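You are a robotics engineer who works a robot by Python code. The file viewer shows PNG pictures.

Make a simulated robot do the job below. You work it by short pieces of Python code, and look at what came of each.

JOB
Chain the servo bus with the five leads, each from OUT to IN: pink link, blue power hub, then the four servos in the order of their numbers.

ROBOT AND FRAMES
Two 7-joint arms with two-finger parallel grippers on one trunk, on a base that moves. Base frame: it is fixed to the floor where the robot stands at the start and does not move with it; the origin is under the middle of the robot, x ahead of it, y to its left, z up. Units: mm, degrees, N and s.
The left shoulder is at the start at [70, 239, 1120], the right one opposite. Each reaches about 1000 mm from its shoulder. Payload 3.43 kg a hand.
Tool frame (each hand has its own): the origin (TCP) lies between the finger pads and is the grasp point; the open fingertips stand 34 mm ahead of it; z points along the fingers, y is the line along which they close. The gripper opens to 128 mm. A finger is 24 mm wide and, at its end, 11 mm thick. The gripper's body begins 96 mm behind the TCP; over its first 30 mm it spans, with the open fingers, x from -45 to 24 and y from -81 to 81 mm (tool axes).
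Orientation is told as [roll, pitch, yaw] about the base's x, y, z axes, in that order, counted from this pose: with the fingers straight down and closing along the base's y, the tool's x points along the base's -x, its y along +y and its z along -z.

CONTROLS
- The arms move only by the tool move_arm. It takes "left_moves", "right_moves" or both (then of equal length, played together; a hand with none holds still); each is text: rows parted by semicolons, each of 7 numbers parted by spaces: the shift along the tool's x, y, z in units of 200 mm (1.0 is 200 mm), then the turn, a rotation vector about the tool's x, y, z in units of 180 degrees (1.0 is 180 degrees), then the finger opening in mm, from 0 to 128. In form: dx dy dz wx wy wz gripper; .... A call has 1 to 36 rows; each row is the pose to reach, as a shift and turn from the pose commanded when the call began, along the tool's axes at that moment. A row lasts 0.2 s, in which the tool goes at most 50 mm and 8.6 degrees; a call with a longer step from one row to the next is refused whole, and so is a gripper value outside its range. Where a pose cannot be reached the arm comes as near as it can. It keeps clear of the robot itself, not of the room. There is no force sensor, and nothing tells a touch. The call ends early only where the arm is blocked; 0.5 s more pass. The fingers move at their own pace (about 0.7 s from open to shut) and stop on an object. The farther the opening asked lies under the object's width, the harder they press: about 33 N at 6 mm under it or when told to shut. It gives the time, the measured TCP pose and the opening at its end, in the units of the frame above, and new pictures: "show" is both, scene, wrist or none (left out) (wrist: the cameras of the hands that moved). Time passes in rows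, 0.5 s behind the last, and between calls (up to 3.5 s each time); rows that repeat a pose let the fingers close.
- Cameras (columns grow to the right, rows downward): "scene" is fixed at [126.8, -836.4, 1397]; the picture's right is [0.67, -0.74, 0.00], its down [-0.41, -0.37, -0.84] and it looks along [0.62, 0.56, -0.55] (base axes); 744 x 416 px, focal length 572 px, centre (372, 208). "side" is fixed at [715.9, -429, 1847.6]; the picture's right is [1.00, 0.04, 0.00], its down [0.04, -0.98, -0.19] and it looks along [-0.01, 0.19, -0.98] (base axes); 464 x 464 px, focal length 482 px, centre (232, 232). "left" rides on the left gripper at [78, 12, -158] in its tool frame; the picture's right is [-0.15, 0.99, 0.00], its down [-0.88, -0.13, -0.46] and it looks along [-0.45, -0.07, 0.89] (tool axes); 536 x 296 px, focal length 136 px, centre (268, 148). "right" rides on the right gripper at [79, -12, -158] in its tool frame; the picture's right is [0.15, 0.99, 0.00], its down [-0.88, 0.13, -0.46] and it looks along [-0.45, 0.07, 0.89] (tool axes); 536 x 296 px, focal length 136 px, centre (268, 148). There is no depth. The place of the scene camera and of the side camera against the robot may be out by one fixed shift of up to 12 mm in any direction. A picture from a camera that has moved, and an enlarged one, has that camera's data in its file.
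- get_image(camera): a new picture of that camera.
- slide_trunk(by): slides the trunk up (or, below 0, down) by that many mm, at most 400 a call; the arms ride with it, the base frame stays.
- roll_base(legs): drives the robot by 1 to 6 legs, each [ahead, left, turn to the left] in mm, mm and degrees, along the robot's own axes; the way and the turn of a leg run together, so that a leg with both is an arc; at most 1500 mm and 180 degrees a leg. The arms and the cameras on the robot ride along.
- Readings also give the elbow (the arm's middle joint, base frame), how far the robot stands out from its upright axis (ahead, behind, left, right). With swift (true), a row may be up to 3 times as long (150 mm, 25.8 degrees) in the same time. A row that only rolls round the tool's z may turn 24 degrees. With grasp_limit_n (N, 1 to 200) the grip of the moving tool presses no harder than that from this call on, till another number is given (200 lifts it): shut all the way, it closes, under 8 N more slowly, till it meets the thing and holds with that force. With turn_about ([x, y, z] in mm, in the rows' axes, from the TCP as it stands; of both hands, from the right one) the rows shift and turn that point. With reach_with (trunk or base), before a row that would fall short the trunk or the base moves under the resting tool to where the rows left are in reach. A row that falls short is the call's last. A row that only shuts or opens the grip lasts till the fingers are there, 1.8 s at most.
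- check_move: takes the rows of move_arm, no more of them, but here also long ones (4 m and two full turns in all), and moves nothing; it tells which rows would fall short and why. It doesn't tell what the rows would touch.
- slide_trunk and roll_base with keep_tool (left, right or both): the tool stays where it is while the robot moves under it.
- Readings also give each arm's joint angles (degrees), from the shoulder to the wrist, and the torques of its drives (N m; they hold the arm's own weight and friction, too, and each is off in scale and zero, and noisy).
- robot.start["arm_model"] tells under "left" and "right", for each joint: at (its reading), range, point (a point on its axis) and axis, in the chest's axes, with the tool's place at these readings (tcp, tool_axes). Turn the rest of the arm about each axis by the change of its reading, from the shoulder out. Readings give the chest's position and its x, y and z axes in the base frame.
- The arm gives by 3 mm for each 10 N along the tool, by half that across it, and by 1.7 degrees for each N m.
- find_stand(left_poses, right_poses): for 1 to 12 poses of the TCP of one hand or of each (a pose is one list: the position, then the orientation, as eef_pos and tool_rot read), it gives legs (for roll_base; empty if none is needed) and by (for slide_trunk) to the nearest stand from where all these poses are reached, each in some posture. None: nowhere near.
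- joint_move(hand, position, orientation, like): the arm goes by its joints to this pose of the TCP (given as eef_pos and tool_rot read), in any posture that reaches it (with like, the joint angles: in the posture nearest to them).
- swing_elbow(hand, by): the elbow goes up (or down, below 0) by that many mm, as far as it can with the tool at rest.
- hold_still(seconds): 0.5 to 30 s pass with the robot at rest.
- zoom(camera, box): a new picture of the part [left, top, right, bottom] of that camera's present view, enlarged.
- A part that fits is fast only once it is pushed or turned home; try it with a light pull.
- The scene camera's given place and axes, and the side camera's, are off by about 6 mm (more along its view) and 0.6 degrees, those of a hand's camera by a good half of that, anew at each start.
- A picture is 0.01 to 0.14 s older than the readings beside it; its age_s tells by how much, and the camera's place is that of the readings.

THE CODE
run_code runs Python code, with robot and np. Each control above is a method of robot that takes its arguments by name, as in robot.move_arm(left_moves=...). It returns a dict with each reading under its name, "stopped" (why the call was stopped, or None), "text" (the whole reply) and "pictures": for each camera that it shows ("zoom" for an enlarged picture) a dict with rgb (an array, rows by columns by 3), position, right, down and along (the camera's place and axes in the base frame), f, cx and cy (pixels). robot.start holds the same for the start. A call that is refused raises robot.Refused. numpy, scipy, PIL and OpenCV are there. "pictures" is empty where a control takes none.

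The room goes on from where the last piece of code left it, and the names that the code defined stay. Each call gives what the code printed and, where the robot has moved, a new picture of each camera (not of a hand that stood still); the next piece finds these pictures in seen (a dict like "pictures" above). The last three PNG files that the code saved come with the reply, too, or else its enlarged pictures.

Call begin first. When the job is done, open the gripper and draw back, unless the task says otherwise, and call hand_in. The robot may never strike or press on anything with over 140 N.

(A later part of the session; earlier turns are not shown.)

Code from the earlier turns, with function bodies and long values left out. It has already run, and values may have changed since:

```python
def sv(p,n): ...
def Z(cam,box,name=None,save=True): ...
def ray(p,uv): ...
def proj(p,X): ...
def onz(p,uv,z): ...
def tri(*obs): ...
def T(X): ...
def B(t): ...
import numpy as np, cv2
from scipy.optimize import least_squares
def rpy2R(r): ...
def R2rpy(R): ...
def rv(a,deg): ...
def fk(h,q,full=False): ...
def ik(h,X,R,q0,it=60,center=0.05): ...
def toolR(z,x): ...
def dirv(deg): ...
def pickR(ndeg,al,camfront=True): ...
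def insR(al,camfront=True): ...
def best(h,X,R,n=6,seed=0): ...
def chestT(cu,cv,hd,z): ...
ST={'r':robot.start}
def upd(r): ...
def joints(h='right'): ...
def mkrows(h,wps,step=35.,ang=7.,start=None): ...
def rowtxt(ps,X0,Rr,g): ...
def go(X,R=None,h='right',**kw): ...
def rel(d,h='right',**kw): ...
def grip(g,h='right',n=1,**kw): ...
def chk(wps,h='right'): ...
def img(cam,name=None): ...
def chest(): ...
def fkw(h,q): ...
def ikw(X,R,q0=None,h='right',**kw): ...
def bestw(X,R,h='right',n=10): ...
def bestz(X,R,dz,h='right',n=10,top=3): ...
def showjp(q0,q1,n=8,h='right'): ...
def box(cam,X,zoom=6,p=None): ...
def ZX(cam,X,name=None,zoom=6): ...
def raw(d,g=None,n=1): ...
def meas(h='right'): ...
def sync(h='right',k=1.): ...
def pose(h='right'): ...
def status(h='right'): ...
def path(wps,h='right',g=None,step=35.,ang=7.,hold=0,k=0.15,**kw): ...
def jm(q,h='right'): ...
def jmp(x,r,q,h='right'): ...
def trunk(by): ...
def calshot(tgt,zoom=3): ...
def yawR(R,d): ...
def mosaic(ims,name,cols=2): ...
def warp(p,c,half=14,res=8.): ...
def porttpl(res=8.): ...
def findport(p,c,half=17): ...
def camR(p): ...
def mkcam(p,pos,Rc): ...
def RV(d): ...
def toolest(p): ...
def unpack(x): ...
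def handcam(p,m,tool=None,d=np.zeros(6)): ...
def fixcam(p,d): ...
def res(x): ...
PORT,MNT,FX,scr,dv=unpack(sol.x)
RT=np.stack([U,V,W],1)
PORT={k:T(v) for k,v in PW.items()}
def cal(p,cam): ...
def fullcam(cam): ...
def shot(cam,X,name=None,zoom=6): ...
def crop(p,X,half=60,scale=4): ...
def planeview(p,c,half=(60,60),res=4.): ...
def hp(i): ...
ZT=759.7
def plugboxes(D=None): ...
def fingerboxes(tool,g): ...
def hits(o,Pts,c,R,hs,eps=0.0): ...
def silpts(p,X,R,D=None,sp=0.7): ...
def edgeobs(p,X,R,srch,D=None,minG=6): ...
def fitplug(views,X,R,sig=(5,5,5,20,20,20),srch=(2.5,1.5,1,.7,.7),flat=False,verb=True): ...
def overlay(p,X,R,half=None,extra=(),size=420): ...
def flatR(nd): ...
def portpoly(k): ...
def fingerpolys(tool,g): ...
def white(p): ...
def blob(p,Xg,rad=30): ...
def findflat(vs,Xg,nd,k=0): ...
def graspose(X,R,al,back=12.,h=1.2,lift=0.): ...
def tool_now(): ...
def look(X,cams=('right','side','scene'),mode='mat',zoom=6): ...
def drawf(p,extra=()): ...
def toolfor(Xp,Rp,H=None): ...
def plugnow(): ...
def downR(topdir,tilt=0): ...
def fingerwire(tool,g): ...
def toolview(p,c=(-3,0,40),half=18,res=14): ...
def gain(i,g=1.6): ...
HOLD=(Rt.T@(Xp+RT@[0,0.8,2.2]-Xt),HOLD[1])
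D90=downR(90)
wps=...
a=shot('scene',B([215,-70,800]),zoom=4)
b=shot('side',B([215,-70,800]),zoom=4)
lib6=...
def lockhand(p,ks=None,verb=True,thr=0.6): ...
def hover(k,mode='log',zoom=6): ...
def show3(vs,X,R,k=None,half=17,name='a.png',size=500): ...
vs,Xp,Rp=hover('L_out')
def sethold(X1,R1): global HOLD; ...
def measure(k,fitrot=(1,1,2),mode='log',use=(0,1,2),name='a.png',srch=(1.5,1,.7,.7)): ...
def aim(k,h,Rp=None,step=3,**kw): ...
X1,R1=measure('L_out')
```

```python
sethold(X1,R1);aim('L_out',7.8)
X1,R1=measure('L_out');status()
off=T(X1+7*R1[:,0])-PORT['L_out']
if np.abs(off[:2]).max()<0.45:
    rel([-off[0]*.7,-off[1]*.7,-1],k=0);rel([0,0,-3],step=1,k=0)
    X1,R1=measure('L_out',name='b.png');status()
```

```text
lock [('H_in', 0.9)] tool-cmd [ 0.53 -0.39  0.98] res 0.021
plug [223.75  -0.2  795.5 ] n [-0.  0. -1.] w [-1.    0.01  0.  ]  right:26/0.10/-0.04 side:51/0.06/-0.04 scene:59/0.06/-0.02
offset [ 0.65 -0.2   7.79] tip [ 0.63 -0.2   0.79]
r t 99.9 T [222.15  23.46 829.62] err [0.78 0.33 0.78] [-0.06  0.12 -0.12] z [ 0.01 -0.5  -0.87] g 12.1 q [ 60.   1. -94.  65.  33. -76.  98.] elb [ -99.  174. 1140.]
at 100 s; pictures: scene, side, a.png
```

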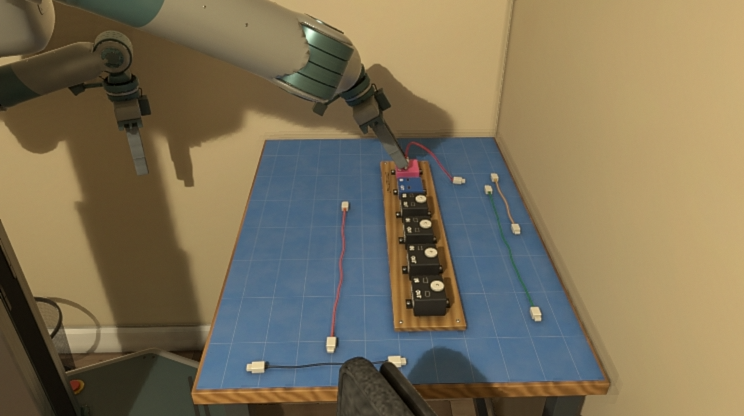

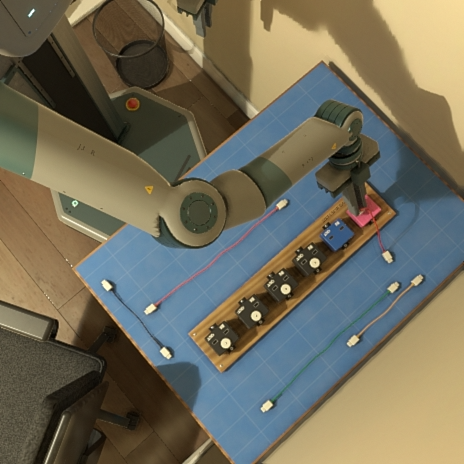

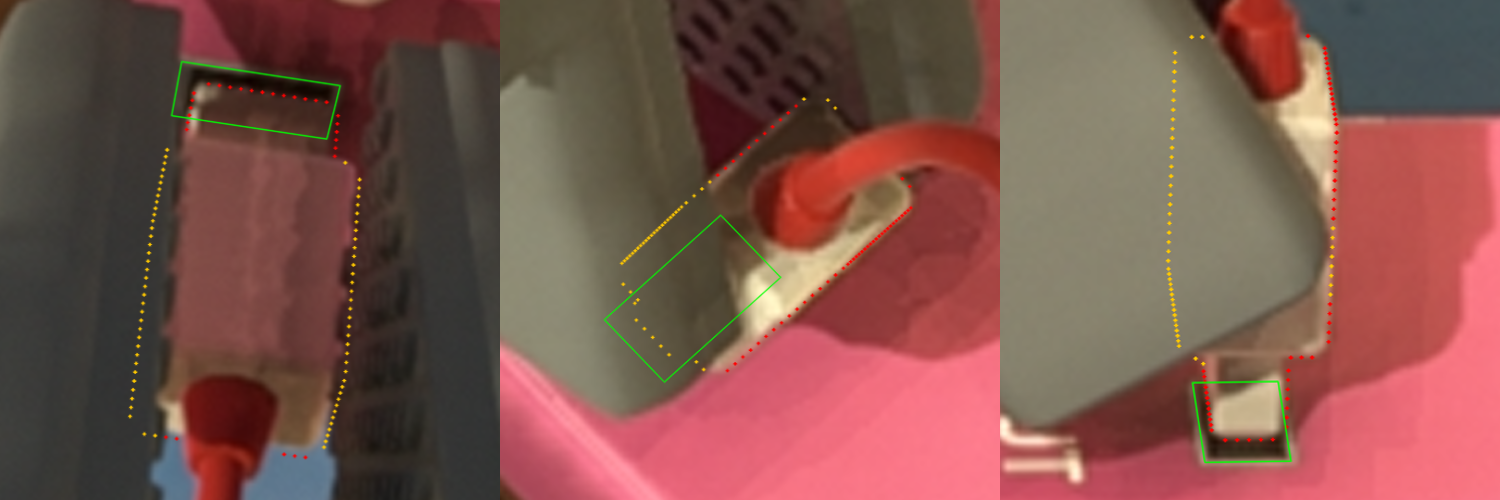

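```python
sethold(X1,R1)
rel([-0.35,0.1,-0.4],k=0);rel([0,0,-3.6],step=1,k=0)
X1,R1=measure('L_out');status();print(ST['r']['right_joint torques'])
```

```text
lock [('H_in', 0.88)] tool-cmd [ 0.01 -0.71  2.64] res 0.056999999999999995
plug [222.86  -0.29 793.21] n [ 0.   -0.01 -1.  ] w [-1.    0.01 -0.  ]  right:23/0.09/0.05 side:51/0.05/-0.03 scene:56/0.07/0.06
offset [-0.23 -0.29  5.5 ] tip [-0.22 -0.33 -1.5 ]
r t 101.3 T [221.8   23.56 825.62] err [-0.17  1.05  2.88] [-0.06 -0.06 -0.22] z [ 0.01 -0.5  -0.87] g 12.1 q [ 60.   1. -94.  64.  33. -76.  98.] elb [-100.  171. 1145.]
[23.43, -4.48, 5.06, 1.6, -0.46, 0.15, 0.14]
at 101 s; pictures: scene, side, a.png
```

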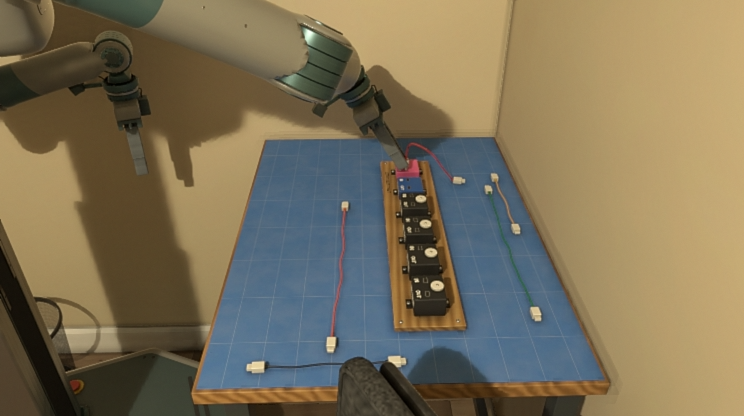

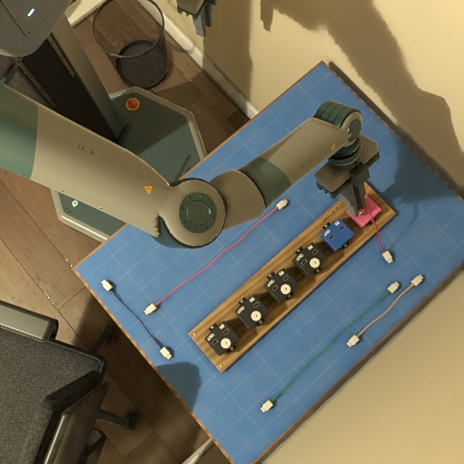

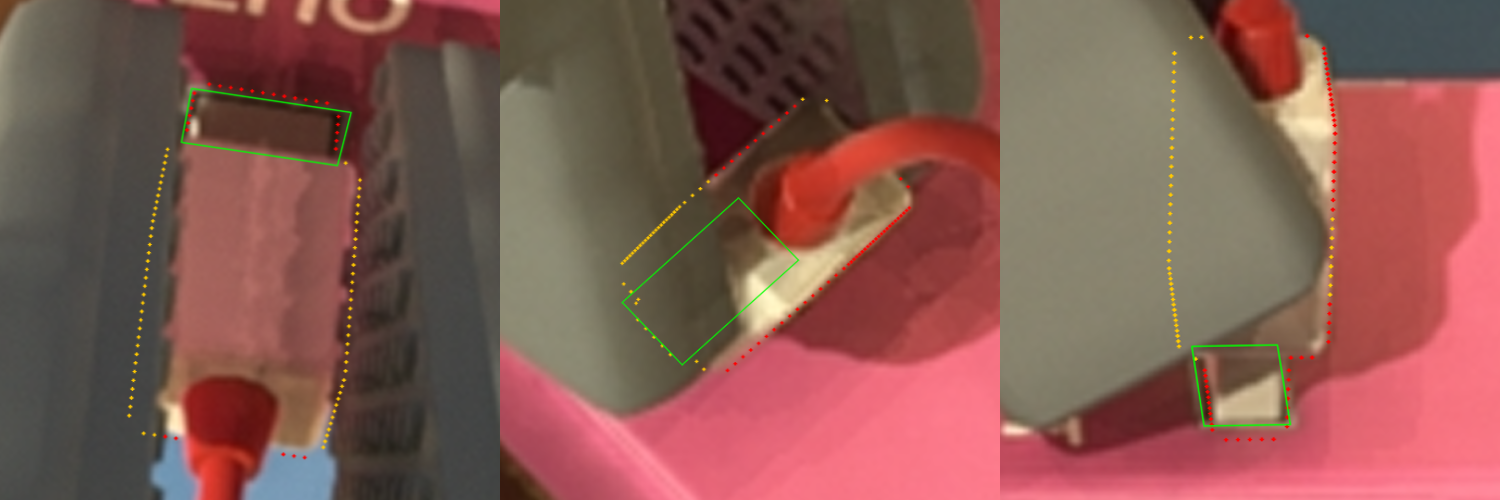

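```python
def measure(k,fitrot=(1,1,2),mode='log',use=(0,1,2),name='a.png',srch=(1.5,1,.7,.7),guess=None):
    vs,Xl,Rl=hover(k,mode);Xp,Rp=plugnow();cmdh=(T(Xp)-PORT[k])
    if guess is not None: Xp=B(PORT[k]+guess)
    for p in vs: p['zmin']=PORT[k][2]+0.3
    X1,R1=fitplug([vs[i] for i in use],Xp,Rp,sig=(2,1.5,2)+tuple(fitrot),srch=srch);print('cmd',cmdh,'offset',T(X1)-PORT[k],'tip',T(X1+7*R1[:,0])-PORT[k],'tq',ST['r']['right_joint torques'])
    show3(vs,X1,R1,k,name=name);ST['vs']=vs;return X1,R1
rel([0,0,-3],step=1,k=0)
X1,R1=measure('L_out',guess=[0,0,3.8],srch=(2.5,1.5,1,.7));status()
```

```text
lock [('H_in', 0.84)] tool-cmd [ 0.01 -1.76  3.5 ] res 0.09
plug [223.13  -0.26 791.9 ] n [ 0. -0. -1.] w [-1.    0.01 -0.  ]  right:5/0.12/0.12 side:41/0.05/-0.04 scene:31/0.04/-0.03
cmd [ 0.3  -0.1   0.79] offset [ 0.03 -0.26  4.19] tip [ 0.06 -0.27 -2.81] tq [23.84, -3.21, 5.7, 1.91, -0.61, 0.29, 0.08]
r t 101.9 T [221.8   23.56 822.62] err [0.99 0.09 3.98] [-0.06 -0.06 -0.22] z [ 0.01 -0.5  -0.87] g 12.1 q [ 60.   1. -94.  64.  33. -76.  98.] elb [ -98.  175. 1139.]
at 102 s; pictures: scene, side, a.png
```

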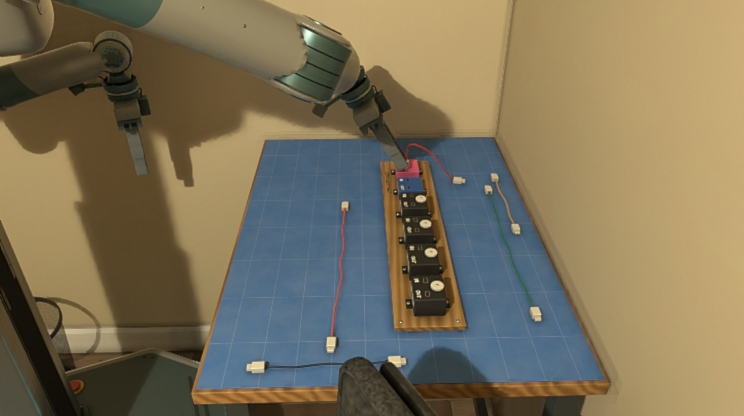

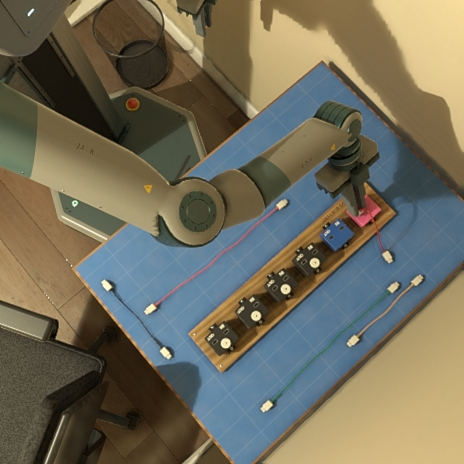

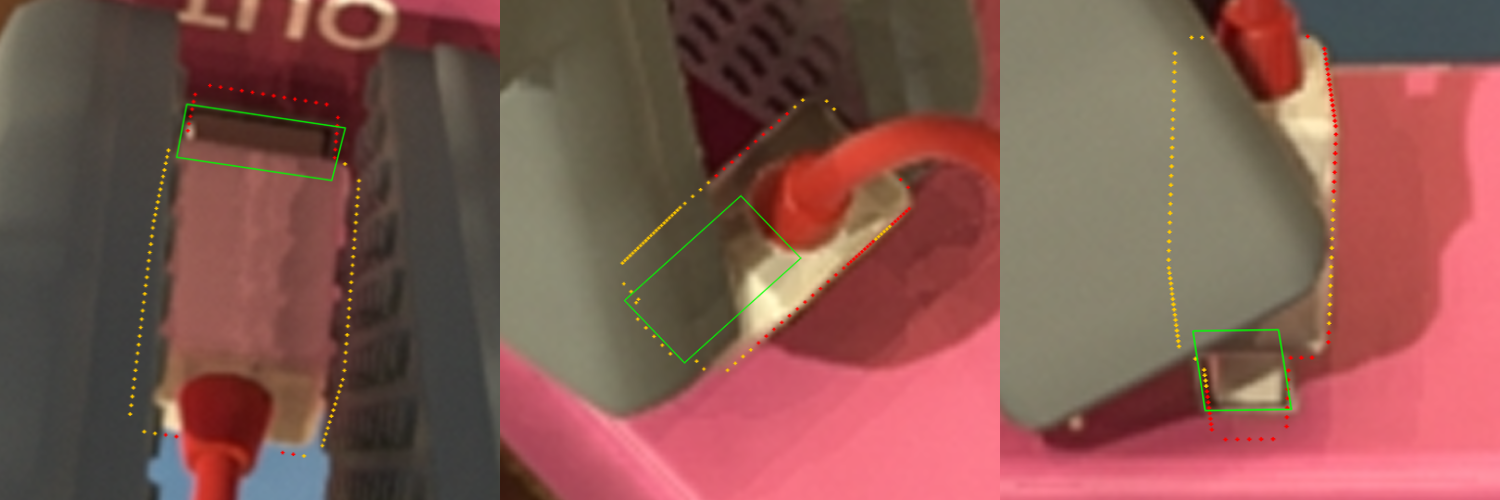

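```python
rel([0,0,-4],step=1,k=0)
X1,R1=measure('L_out',guess=[0,0,2],srch=(2.5,1.5,1,.7));status()
```

```text
lock [('H_in', 0.84)] tool-cmd [ 0.35 -1.23  4.44] res 0.108
plug [223.09  -0.19 789.17] n [-0.   -0.01 -1.  ] w [-1.    0.01  0.  ]  right:4/0.56/0.56 side:45/0.06/-0.04 scene:30/0.05/-0.03
cmd [ 0.3  -0.1  -3.21] offset [-0.01 -0.19  1.46] tip [-0.02 -0.23 -5.54] tq [23.2, -3.72, 5.33, 1.54, -0.05, 0.27, 0.1]
r t 102.9 T [221.8   23.56 818.62] err [0.4  1.21 4.48] [-0.16 -0.06 -0.22] z [ 0.01 -0.5  -0.87] g 12.1 q [ 60.   0. -94.  63.  32. -75.  98.] elb [ -99.  176. 1138.]
at 103 s; pictures: scene, right, side, a.png
```

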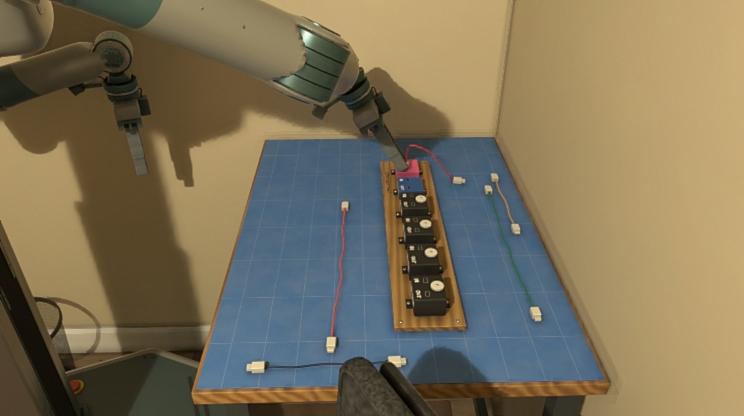

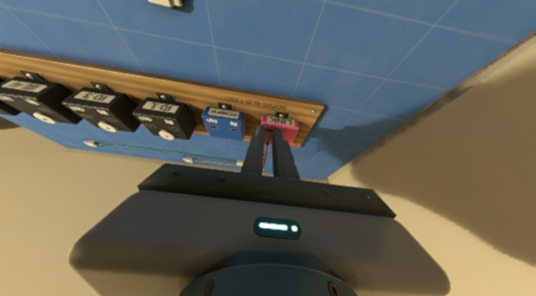

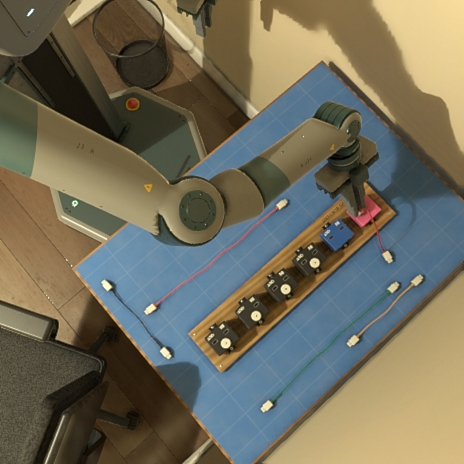

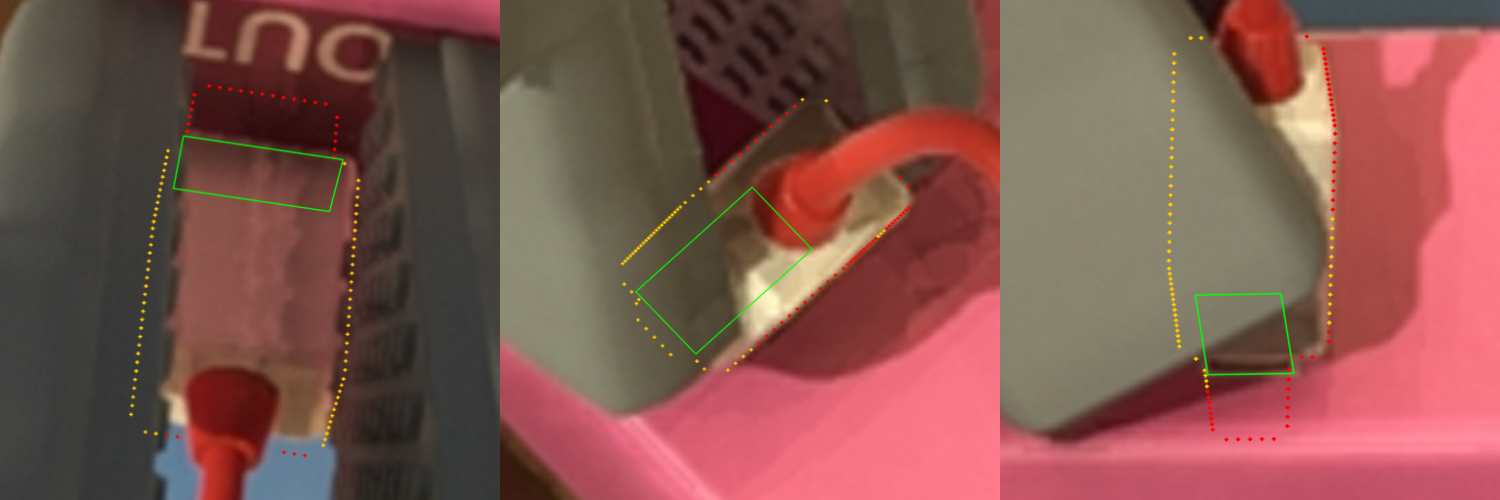

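```python
rel([0,0,-3],step=1,k=0)
X1,R1=measure('L_out',guess=[0,0,.7],srch=(1.5,1,.7));status()
```

```text
lock [('H_in', 0.79)] tool-cmd [ 0.17 -1.86  6.82] res 0.159
plug [223.31  -0.16 788.31] n [-0. -0. -1.] w [-1.    0.01  0.  ]  right:4/0.12/0.12 side:40/0.07/-0.03 scene:27/0.03/-0.02
cmd [ 0.3  -0.1  -6.21] offset [ 0.21 -0.16  0.6 ] tip [ 0.19 -0.18 -6.4 ] tq [18.52, -2.66, 3.18, 0.78, 0.5, 0.43, 0.03]
r t 103.7 T [221.8   23.56 815.62] err [0.4  1.21 7.48] [-0.16 -0.06 -0.12] z [ 0.01 -0.5  -0.87] g 12.1 q [ 59.   0. -94.  63.  32. -75.  98.] elb [ -99.  176. 1138.]
at 104 s; pictures: scene, side, a.png
```

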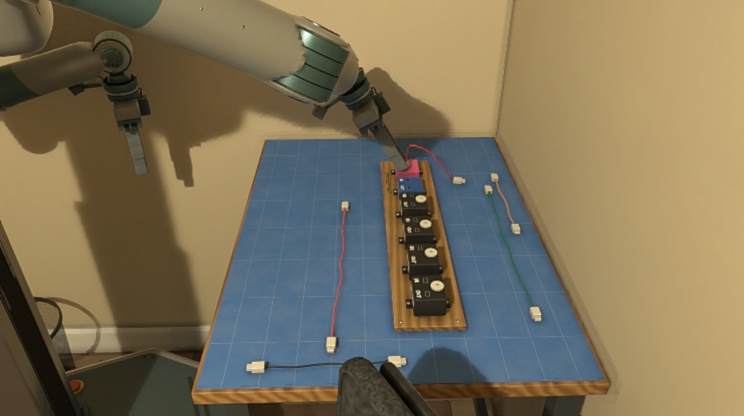

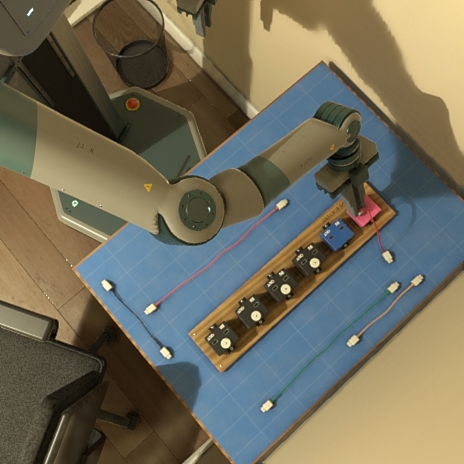

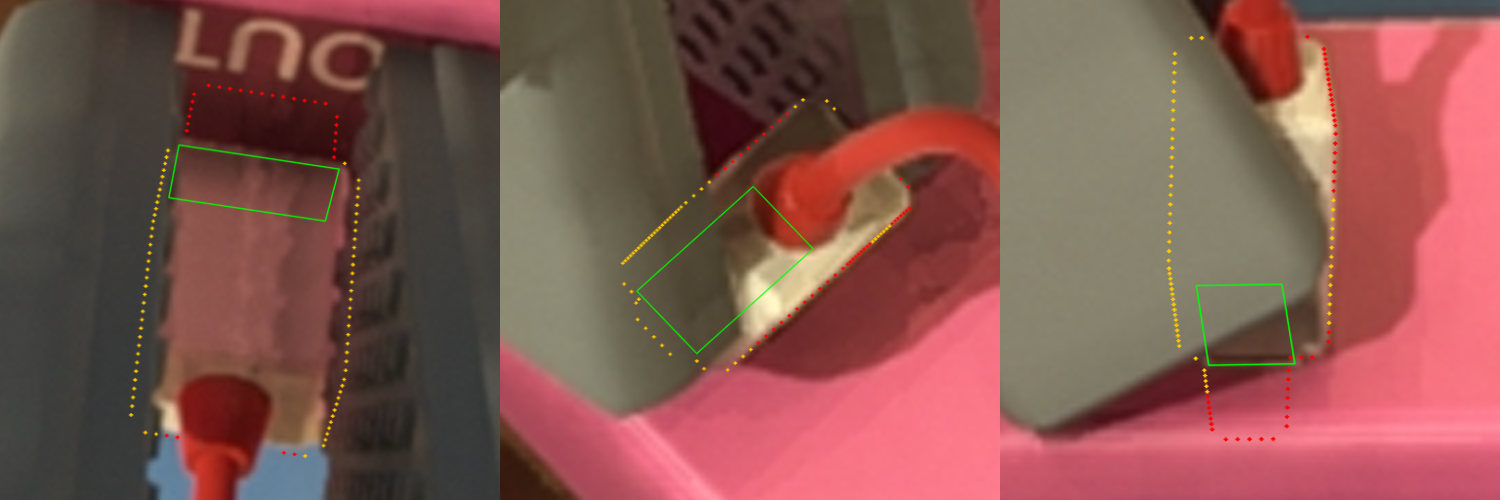

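```python
rel([0,0,6],step=2,k=0);status();print(ST['r']['right_joint torques'])
grip(19);status()
rel([0,-0.5,4.3],step=2,k=0)
X1,R1=measure('L_out',guess=[0,0,.7],name='a.png');status()
```

```text
r t 104.5 T [221.8   23.56 821.62] err [0.33 1.13 1.48] [-0.16 -0.06 -0.12] z [ 0.01 -0.5  -0.87] g 12.1 q [ 59.   1. -94.  64.  32. -75.  98.] elb [-102.  175. 1140.]
[24.48, -2.89, 5.56, 2.57, -0.14, -0.31, 0.09]
r t 105.1 T [221.8   23.56 821.62] err [ 0.22 -0.14  1.98] [-0.06  0.03 -0.17] z [ 0.01 -0.5  -0.87] g 19.1 q [ 59.   1. -94.  64.  32. -75.  98.] elb [-100.  173. 1139.]
lock [('H_in', 0.9)] tool-cmd [ 0.06 -0.61  1.47] res 0.036
plug [223.34  -0.25 788.27] n [-0.01 -0.01 -1.  ] w [-1.    0.01  0.01]  right:42/0.09/-0.09 side:55/0.05/-0.04 scene:27/0.12/-0.12
cmd [ 0.3  -0.6   4.09] offset [ 0.24 -0.25  0.56] tip [ 0.2  -0.3  -6.44] tq [26.93, -5.45, 6.87, 3.91, -0.37, -0.17, 0.11]
r t 106.1 T [221.8   23.06 825.92] err [ 0.65 -0.06  1.28] [-0.06  0.03 -0.17] z [ 0.01 -0.5  -0.87] g 19.0 q [ 60.   1. -94.  64.  32. -76.  98.] elb [-101.  172. 1142.]
at 106 s; pictures: scene, right, side, a.png
```

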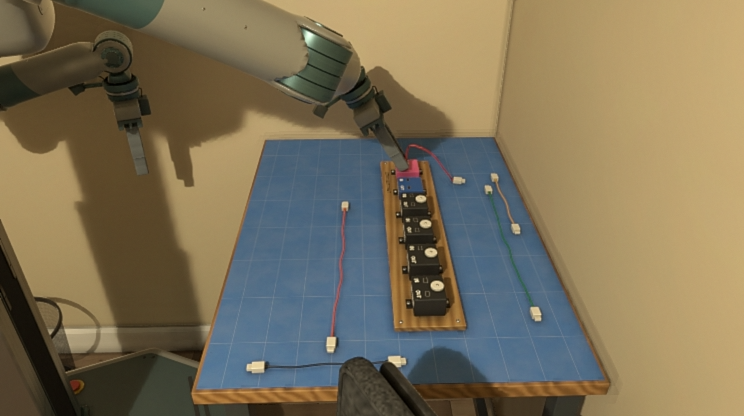

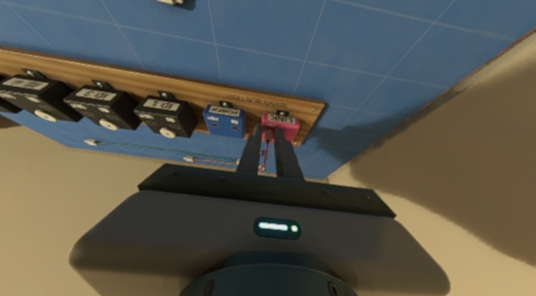

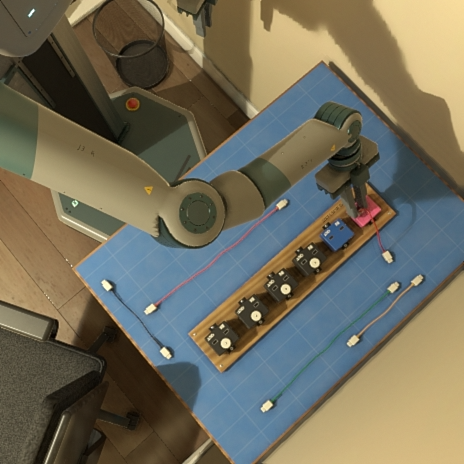

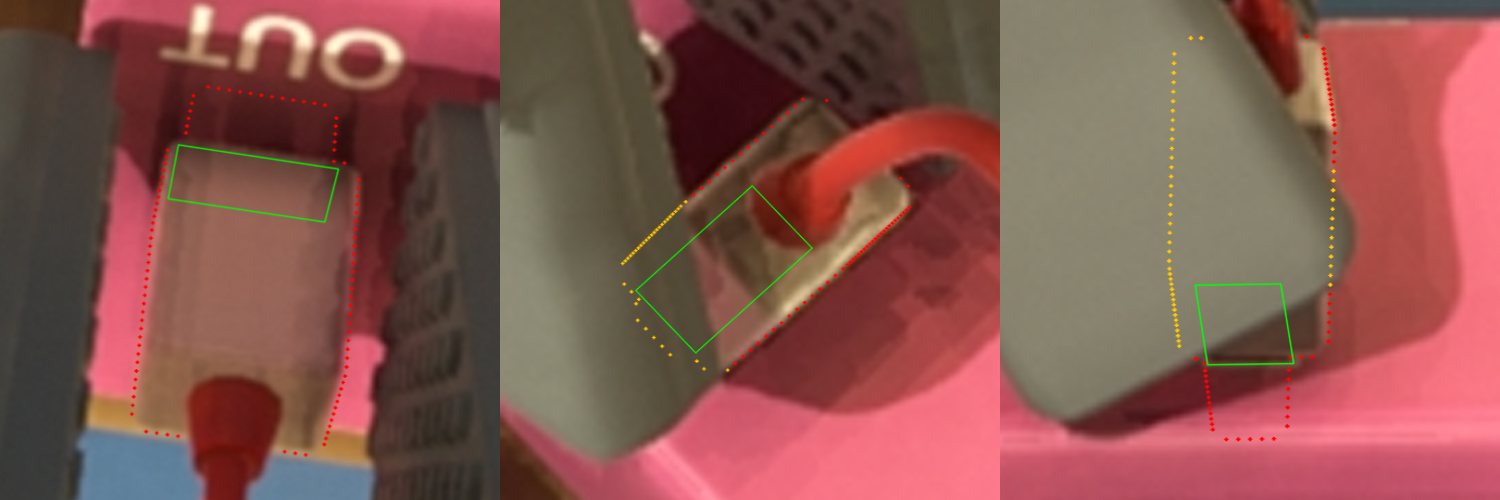

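```python
grip(0);sethold(X1,R1)
rel([0,0,-5],step=1.5,k=0)
X1,R1=measure('L_out',guess=[0,0,.3],name='a.png');status()
rel([0,0,-4],step=1.5,k=0)
X1,R1=measure('L_out',guess=[0,0,.3],name='b.png');status()
```

```text
lock [('H_in', 0.81)] tool-cmd [ 0.17 -2.28  4.93] res 0.159
plug [223.12  -0.06 788.56] n [-0.01 -0.01 -1.  ] w [-1.    0.01  0.01]  right:3/0.03/0.03 side:29/0.04/-0.04 scene:21/0.06/-0.03
cmd [ 0.24 -0.25 -4.44] offset [ 0.03 -0.06  0.85] tip [-0.03 -0.16 -6.15] tq [21.64, -4.85, 4.98, 3.36, 0.38, 0.27, 0.09]
r t 107.6 T [221.8   23.06 820.92] err [-0.26 -0.43  3.58] [-0.36  0.11 -0.22] z [ 0.01 -0.5  -0.87] g 12.1 q [ 60.   1. -94.  64.  32. -76.  98.] elb [ -97.  174. 1140.]
lock [('H_in', 0.75)] tool-cmd [ 0.02 -2.98  7.29] res 0.186
plug [223.16  -0.05 787.99] n [-0.01 -0.02 -1.  ] w [-1.    0.01  0.01]  right:2/0.04/0.04 side:27/0.04/-0.04 scene:15/0.11/-0.02
cmd [ 0.24 -0.25 -8.44] offset [ 0.06 -0.05  0.28] tip [ 0.03 -0.19 -6.72] tq [17.77, -2.29, 4.06, 2.02, 0.8, 0.66, 0.18]
r t 108.5 T [221.8   23.06 816.92] err [ 1.03 -0.97  8.28] [-0.46  0.2  -0.27] z [ 0.01 -0.5  -0.87] g 12.1 q [ 59.   0. -94.  63.  32. -75.  98.] elb [ -98.  174. 1138.]
at 108 s; pictures: scene, right, side, a.png, b.png
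```

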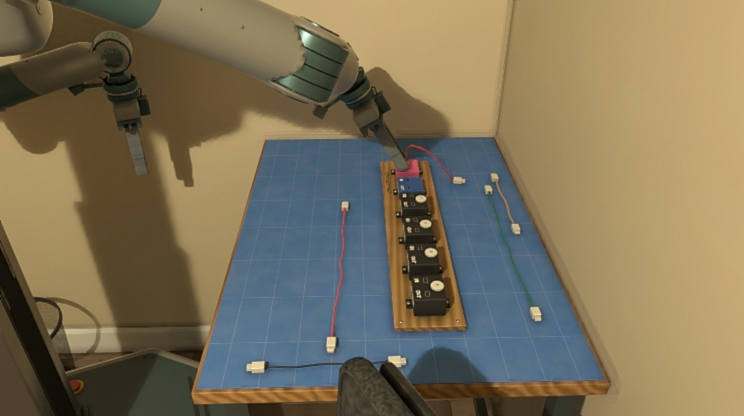

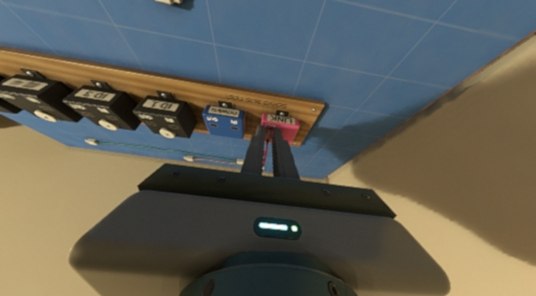

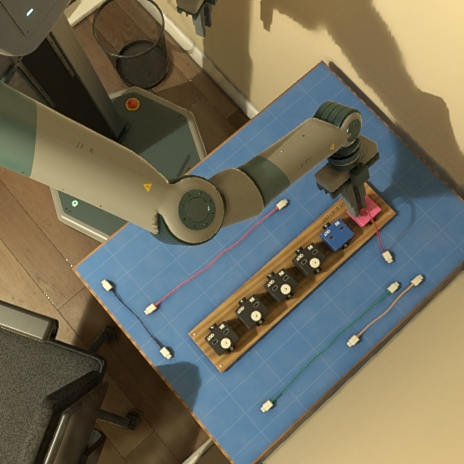

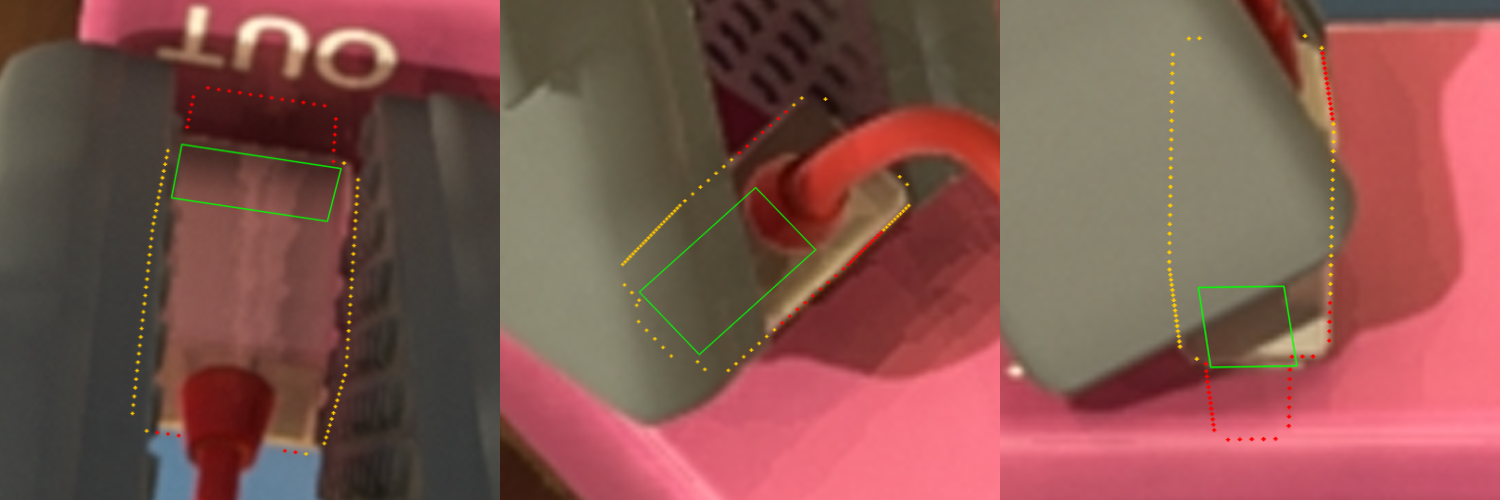

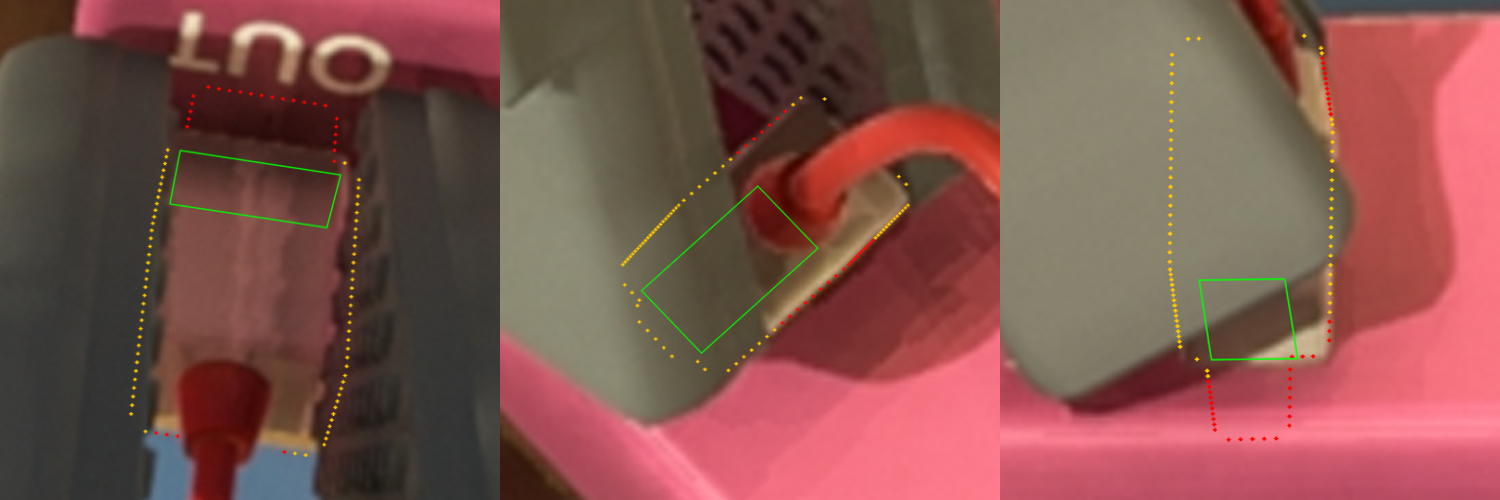

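```python
rel([0,0,-3],step=1.5,k=0)
X1,R1=measure('L_out',guess=[0,0,0],name='a.png');status()
rel([0,0,11.5],step=2,k=0)
X1,R1=measure('L_out',guess=[0,0,0],name='b.png');status()
rel([0,0,2.5],step=1,k=0)
X1,R1=measure('L_out',guess=[0,0,0.5],name='c.png');status()
```

```text
no ports
plug [223.06   0.   787.14] n [-0.01 -0.01 -1.  ] w [-1.    0.01  0.01]  side:32/0.05/-0.04 scene:22/0.14/-0.03
cmd [  0.24  -0.25 -11.44] offset [-0.04  0.   -0.57] tip [-0.08 -0.1  -7.57] tq [12.57, -3.06, 1.45, 0.88, 1.96, 0.82, 0.09]
r t 109.2 T [221.8   23.06 813.92] err [ 1.02 -0.68 10.98] [-1.16  0.02 -0.17] z [ 0.01 -0.5  -0.87] g 12.1 q [ 59.   0. -94.  63.  31. -75.  98.] elb [ -99.  175. 1137.]
lock [('H_in', 0.9)] tool-cmd [ 0.38 -1.08  0.69] res 0.036
plug [223.1   -0.14 787.71] n [-0.01 -0.01 -1.  ] w [-1.    0.01  0.01]  right:6/0.72/-0.72 side:34/0.03/-0.03 scene:28/0.06/-0.04
cmd [ 0.24 -0.25  0.06] offset [ 0.   -0.14 -0.  ] tip [-0.06 -0.24 -7.  ] tq [24.07, -4.84, 5.7, 3.34, 0.34, -0.44, 0.09]
r t 110.6 T [221.8   23.06 825.42] err [ 0.9  -1.25 -0.12] [-0.26 -0.14  0.03] z [ 0.01 -0.5  -0.87] g 12.1 q [ 60.   1. -95.  64.  33. -75.  99.] elb [-100.  172. 1141.]
lock [('H_in', 0.94)] tool-cmd [ 0.26 -0.64 -0.96] res 0.036
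plug [222.81  -0.17 787.97] n [-0.01 -0.01 -1.  ] w [-1.    0.01  0.01]  side:36/0.05/-0.05 scene:31/0.10/-0.02
cmd [ 0.24 -0.25  2.56] offset [-0.28 -0.17  0.26] tip [-0.32 -0.27 -6.74] tq [27.11, -3.89, 6.88, 3.99, -0.2, -1.4, 0.12]
r t 111.5 T [221.8   23.06 827.92] err [-0.32 -0.93 -1.42] [ 0.14 -0.32  0.13] z [ 0.01 -0.5  -0.87] g 12.1 q [ 60.   1. -95.  65.  33. -75.  99.] elb [-106.  168. 1142.]
at 112 s; pictures: scene, side, a.png, b.png, c.png
```

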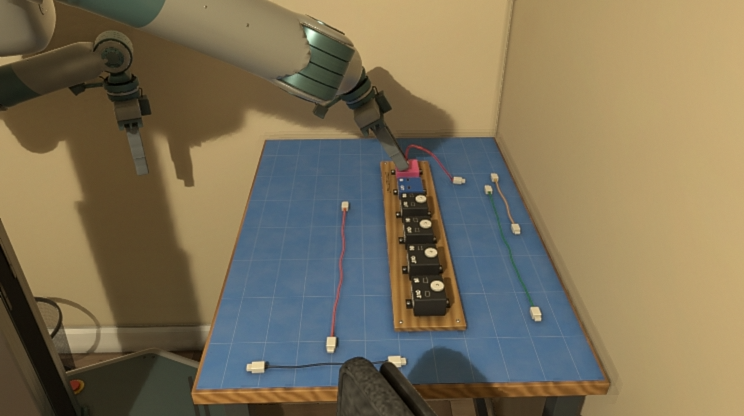

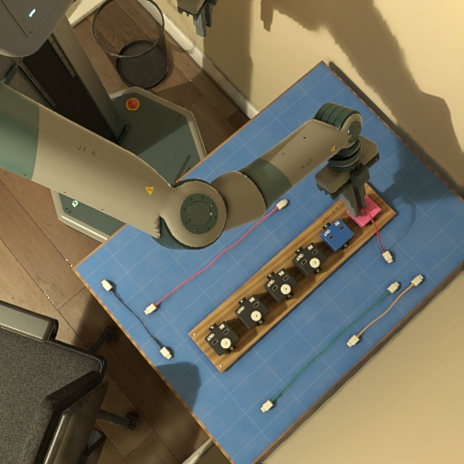

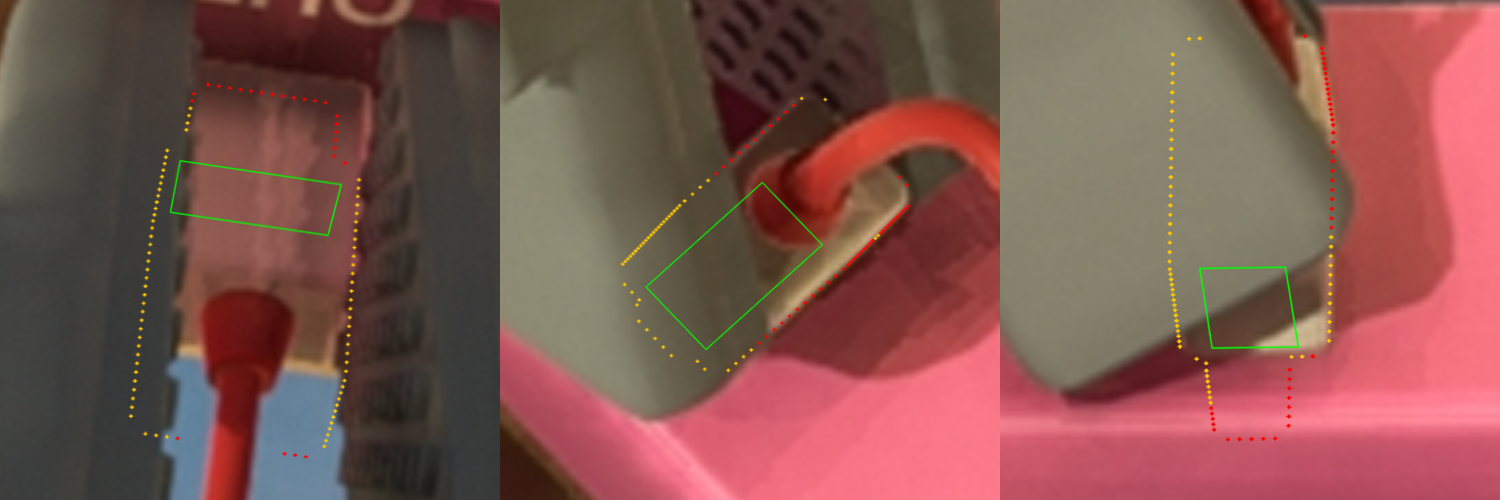

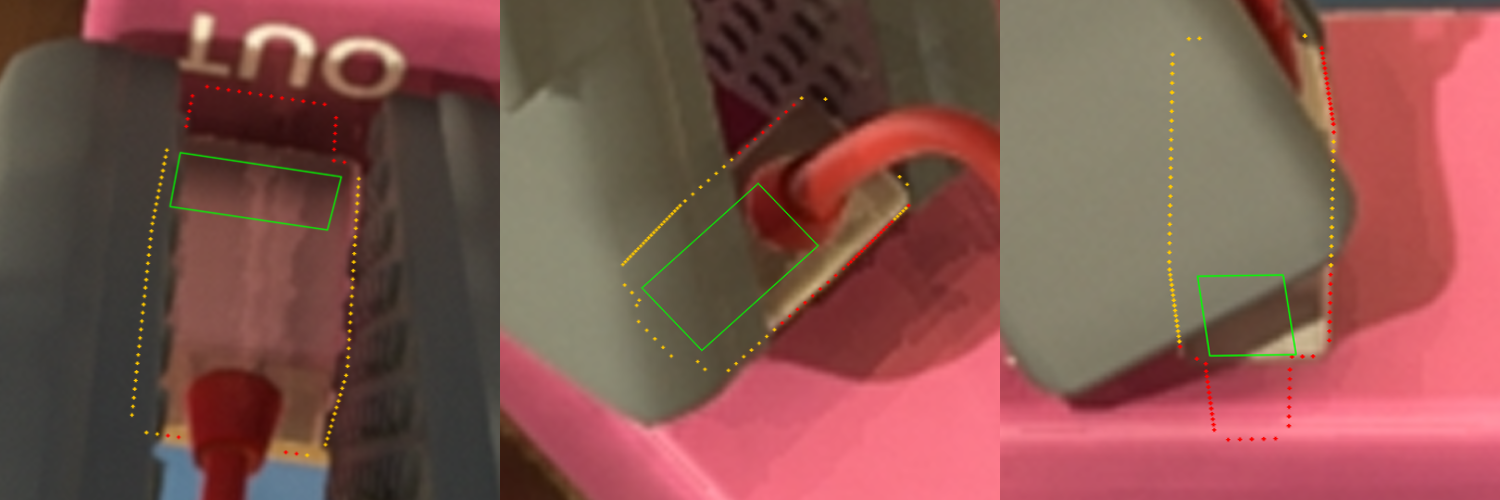

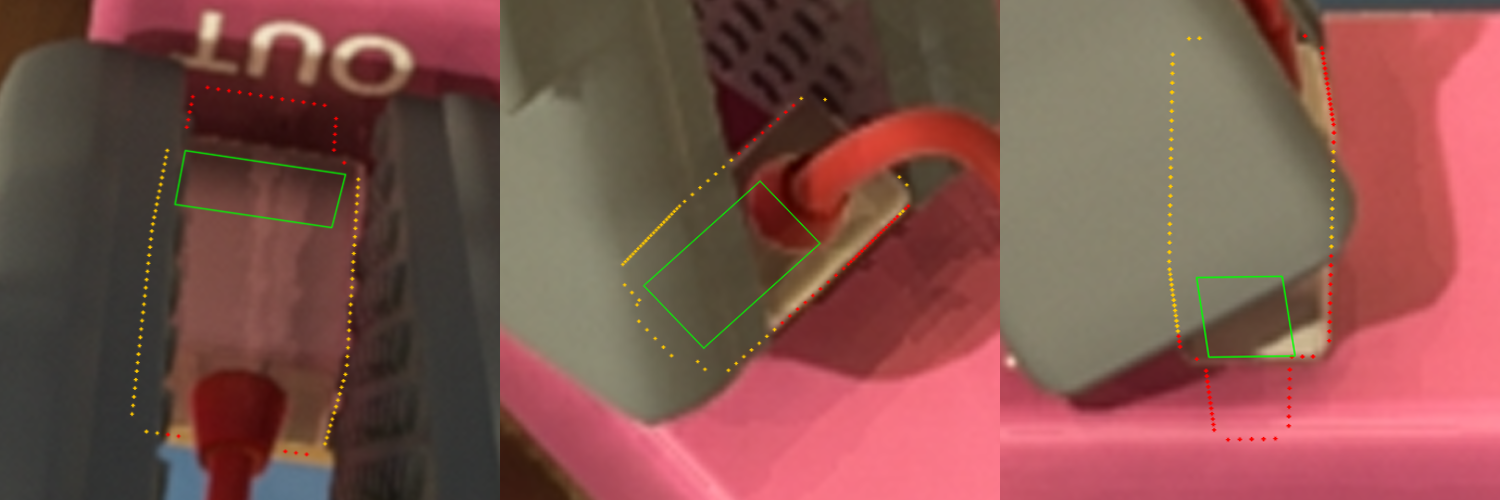

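```python
rel([0,0,-6],step=2,k=0);rel([0,0,3.5],step=2,k=0)
grip(26)
X,R=pose();go(X-R[:,2]*60,R,step=12);status()
Xs=B(PORT['L_out'])
vs=look(Xs+[0,0,8],mode='log');vs[0]=lockhand(vs[0])
for p in vs: p['zmin']=PORT['L_out'][2]+.3
X1,R1=fitplug(vs,Xs,D90,sig=(2,1.5,2,2,2,2),srch=(1.5,1,.7,.7));print(T(X1)-PORT['L_out']);show3(vs,X1,R1,'L_out')
Xq=B([185,-125,765]);v2=look(Xq,cams=('side','scene'))
X2,R2=findflat(v2,[185,-125],-110)
mosaic([overlay(p,X2,R2,half=30) for p in v2],'b.png')
```

```text
r t 115.3 T [221.44  52.84 877.51] err [ 0.   -1.43  0.89] [-0.22  0.02 -0.14] z [ 0.01 -0.5  -0.87] g 26.0 q [ 62.   3. -92.  76.  33. -85. 102.] elb [-113.  157. 1156.]
lock [('H_in', 0.91)] tool-cmd [ 0.11 -1.18  0.81] res 0.027
plug [222.86  -0.05 787.69] n [ 0.01 -0.01 -1.  ] w [-1.   -0.   -0.01]  right:73/0.04/-0.04 side:86/0.05/-0.03 scene:80/0.03/-0.03
[-0.23 -0.05 -0.02]
plug [ 208.64 -122.35  764.31] n [-0.22 -0.98  0.  ] w [ 0.98 -0.22 -0.01]  side:105/0.12/-0.12 scene:100/0.04/-0.04
at 115 s; pictures: scene, right, side, a.png, b.png
```

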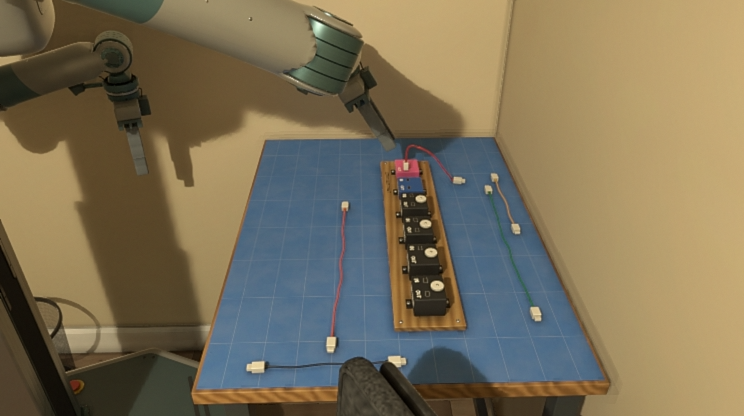

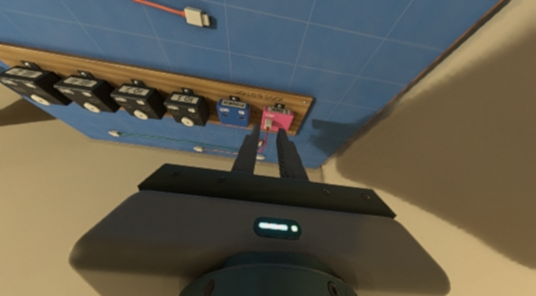

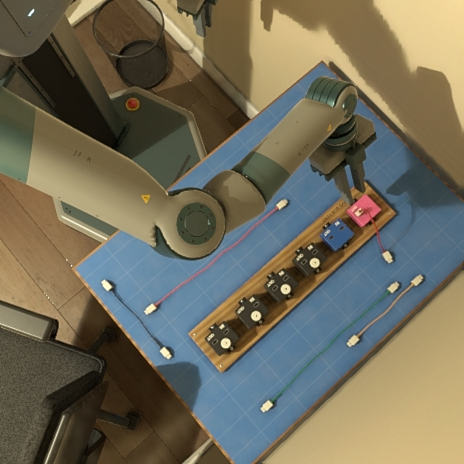

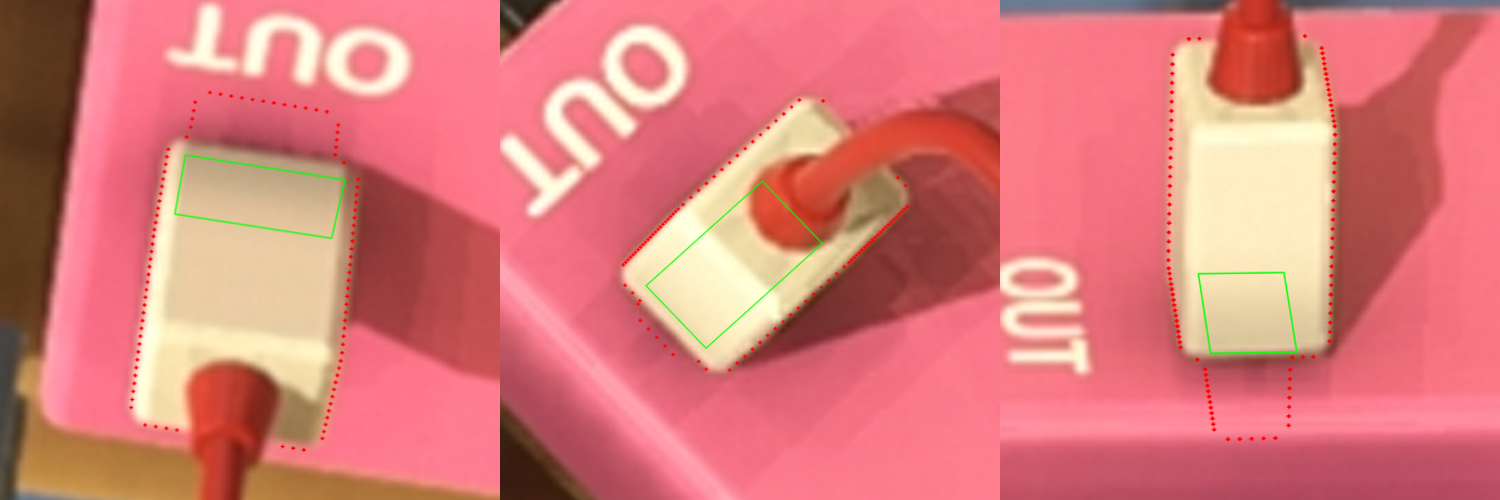

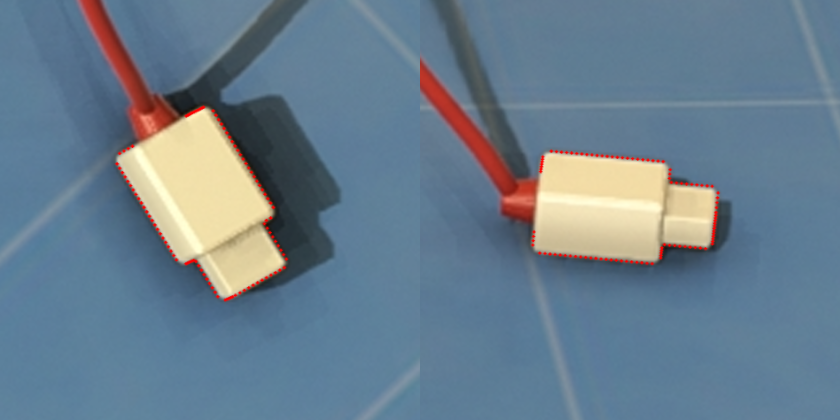

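```python
def ndeg(R): n=R[:,0]@RT;return np.degrees(np.arctan2(n[1],n[0]))
R2f=flatR(ndeg(R2));X2[2]=ZT+5
Xg,Rg=graspose(X2,R2f,38,back=16,h=1.0)
def spinpath(Xa,Ra,Xb,Rb,spin,n=8,mid=None):
    """from a to b with the turn about tool z taken as `spin`-signed"""
    za,zb=Ra[:,2],Rb[:,2];ax=np.cross(za,zb);an=np.degrees(np.arctan2(np.linalg.norm(ax),za@zb))
    Rs=(rv(ax,an) if an>1e-3 else np.eye(3))@Ra
    M=Rs.T@Rb;s=np.degrees(np.arctan2(M[1,0],M[0,0]))
    if spin and s*spin<0: s+=360*np.sign(spin)
    return [(Xa+(Xb-Xa)*t,(rv(ax,an*t) if an>1e-3 else np.eye(3))@Ra@rv([0,0,1],s*t)) for t in np.linspace(0,1,n+1)[1:]]
def sim(wps,dz=0,q=None):
    c,Rc=chest();c=c+[0,0,dz];q=joints() if q is None else q
    for X,R in wps:
        q,e,mg=ik('right',Rc.T@(X-c),Rc.T@R,q,it=20,center=0.01);pts=fkw('right',q)[2]+[0,0,dz]
        print(T(X).round(),q.round(),'e%.0f mg%.0f'%(e,mg),'elb',T(pts[3]).round(),'wr',T(pts[5]).round())
    return q
X,R=pose()
w1=spinpath(B([200,20,920]),R,Xg-Rg[:,2]*30+[0,0,70],Rg,-1)
q=sim(w1+[(Xg,Rg)],-130)
```

```text
[202.   8. 916.] [ 78.   8. -90.  86.  48. -93.  78.] e0 mg22 elb [-131.  105. 1140.] wr [ 205.  129. 1118.]
[205.  -4. 912.] [ 81.   7. -95.  83.  51. -90.  58.] e0 mg25 elb [-123.  105. 1158.] wr [ 212.  120. 1112.]
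[207. -17. 908.] [ 83.   6. -99.  80.  53. -87.  37.] e0 mg28 elb [-114.  106. 1171.] wr [ 218.  111. 1106.]
[209. -29. 904.] [  84.    5. -102.   76.   54.  -85.   16.] e0 mg28 elb [-104.  108. 1180.] wr [ 225.  102. 1100.]
[212. -41. 900.] [  85.    3. -104.   73.   55.  -83.   -6.] e0 mg26 elb [ -94.  112. 1184.] wr [ 231.   93. 1094.]
[214. -53. 896.] [  85.    2. -106.   69.   56.  -82.  -28.] e0 mg25 elb [ -85.  116. 1186.] wr [ 237.   83. 1088.]
[216. -65. 892.] [  85.    0. -108.   66.   56.  -81.  -50.] e0 mg23 elb [ -75.  121. 1184.] wr [ 244.   74. 1081.]
[219. -78. 889.] [  85.   -1. -109.   61.   56.  -80.  -73.] e0 mg22 elb [ -65.  126. 1181.] wr [ 250.   64. 1074.]
[215. -96. 795.] [  75.   -5. -108.   47.   50.  -72.  -77.] e0 mg18 elb [ -48.  152. 1109.] wr [246.  46. 981.]
at 115 s; pictures: none, as the robot has not moved
```

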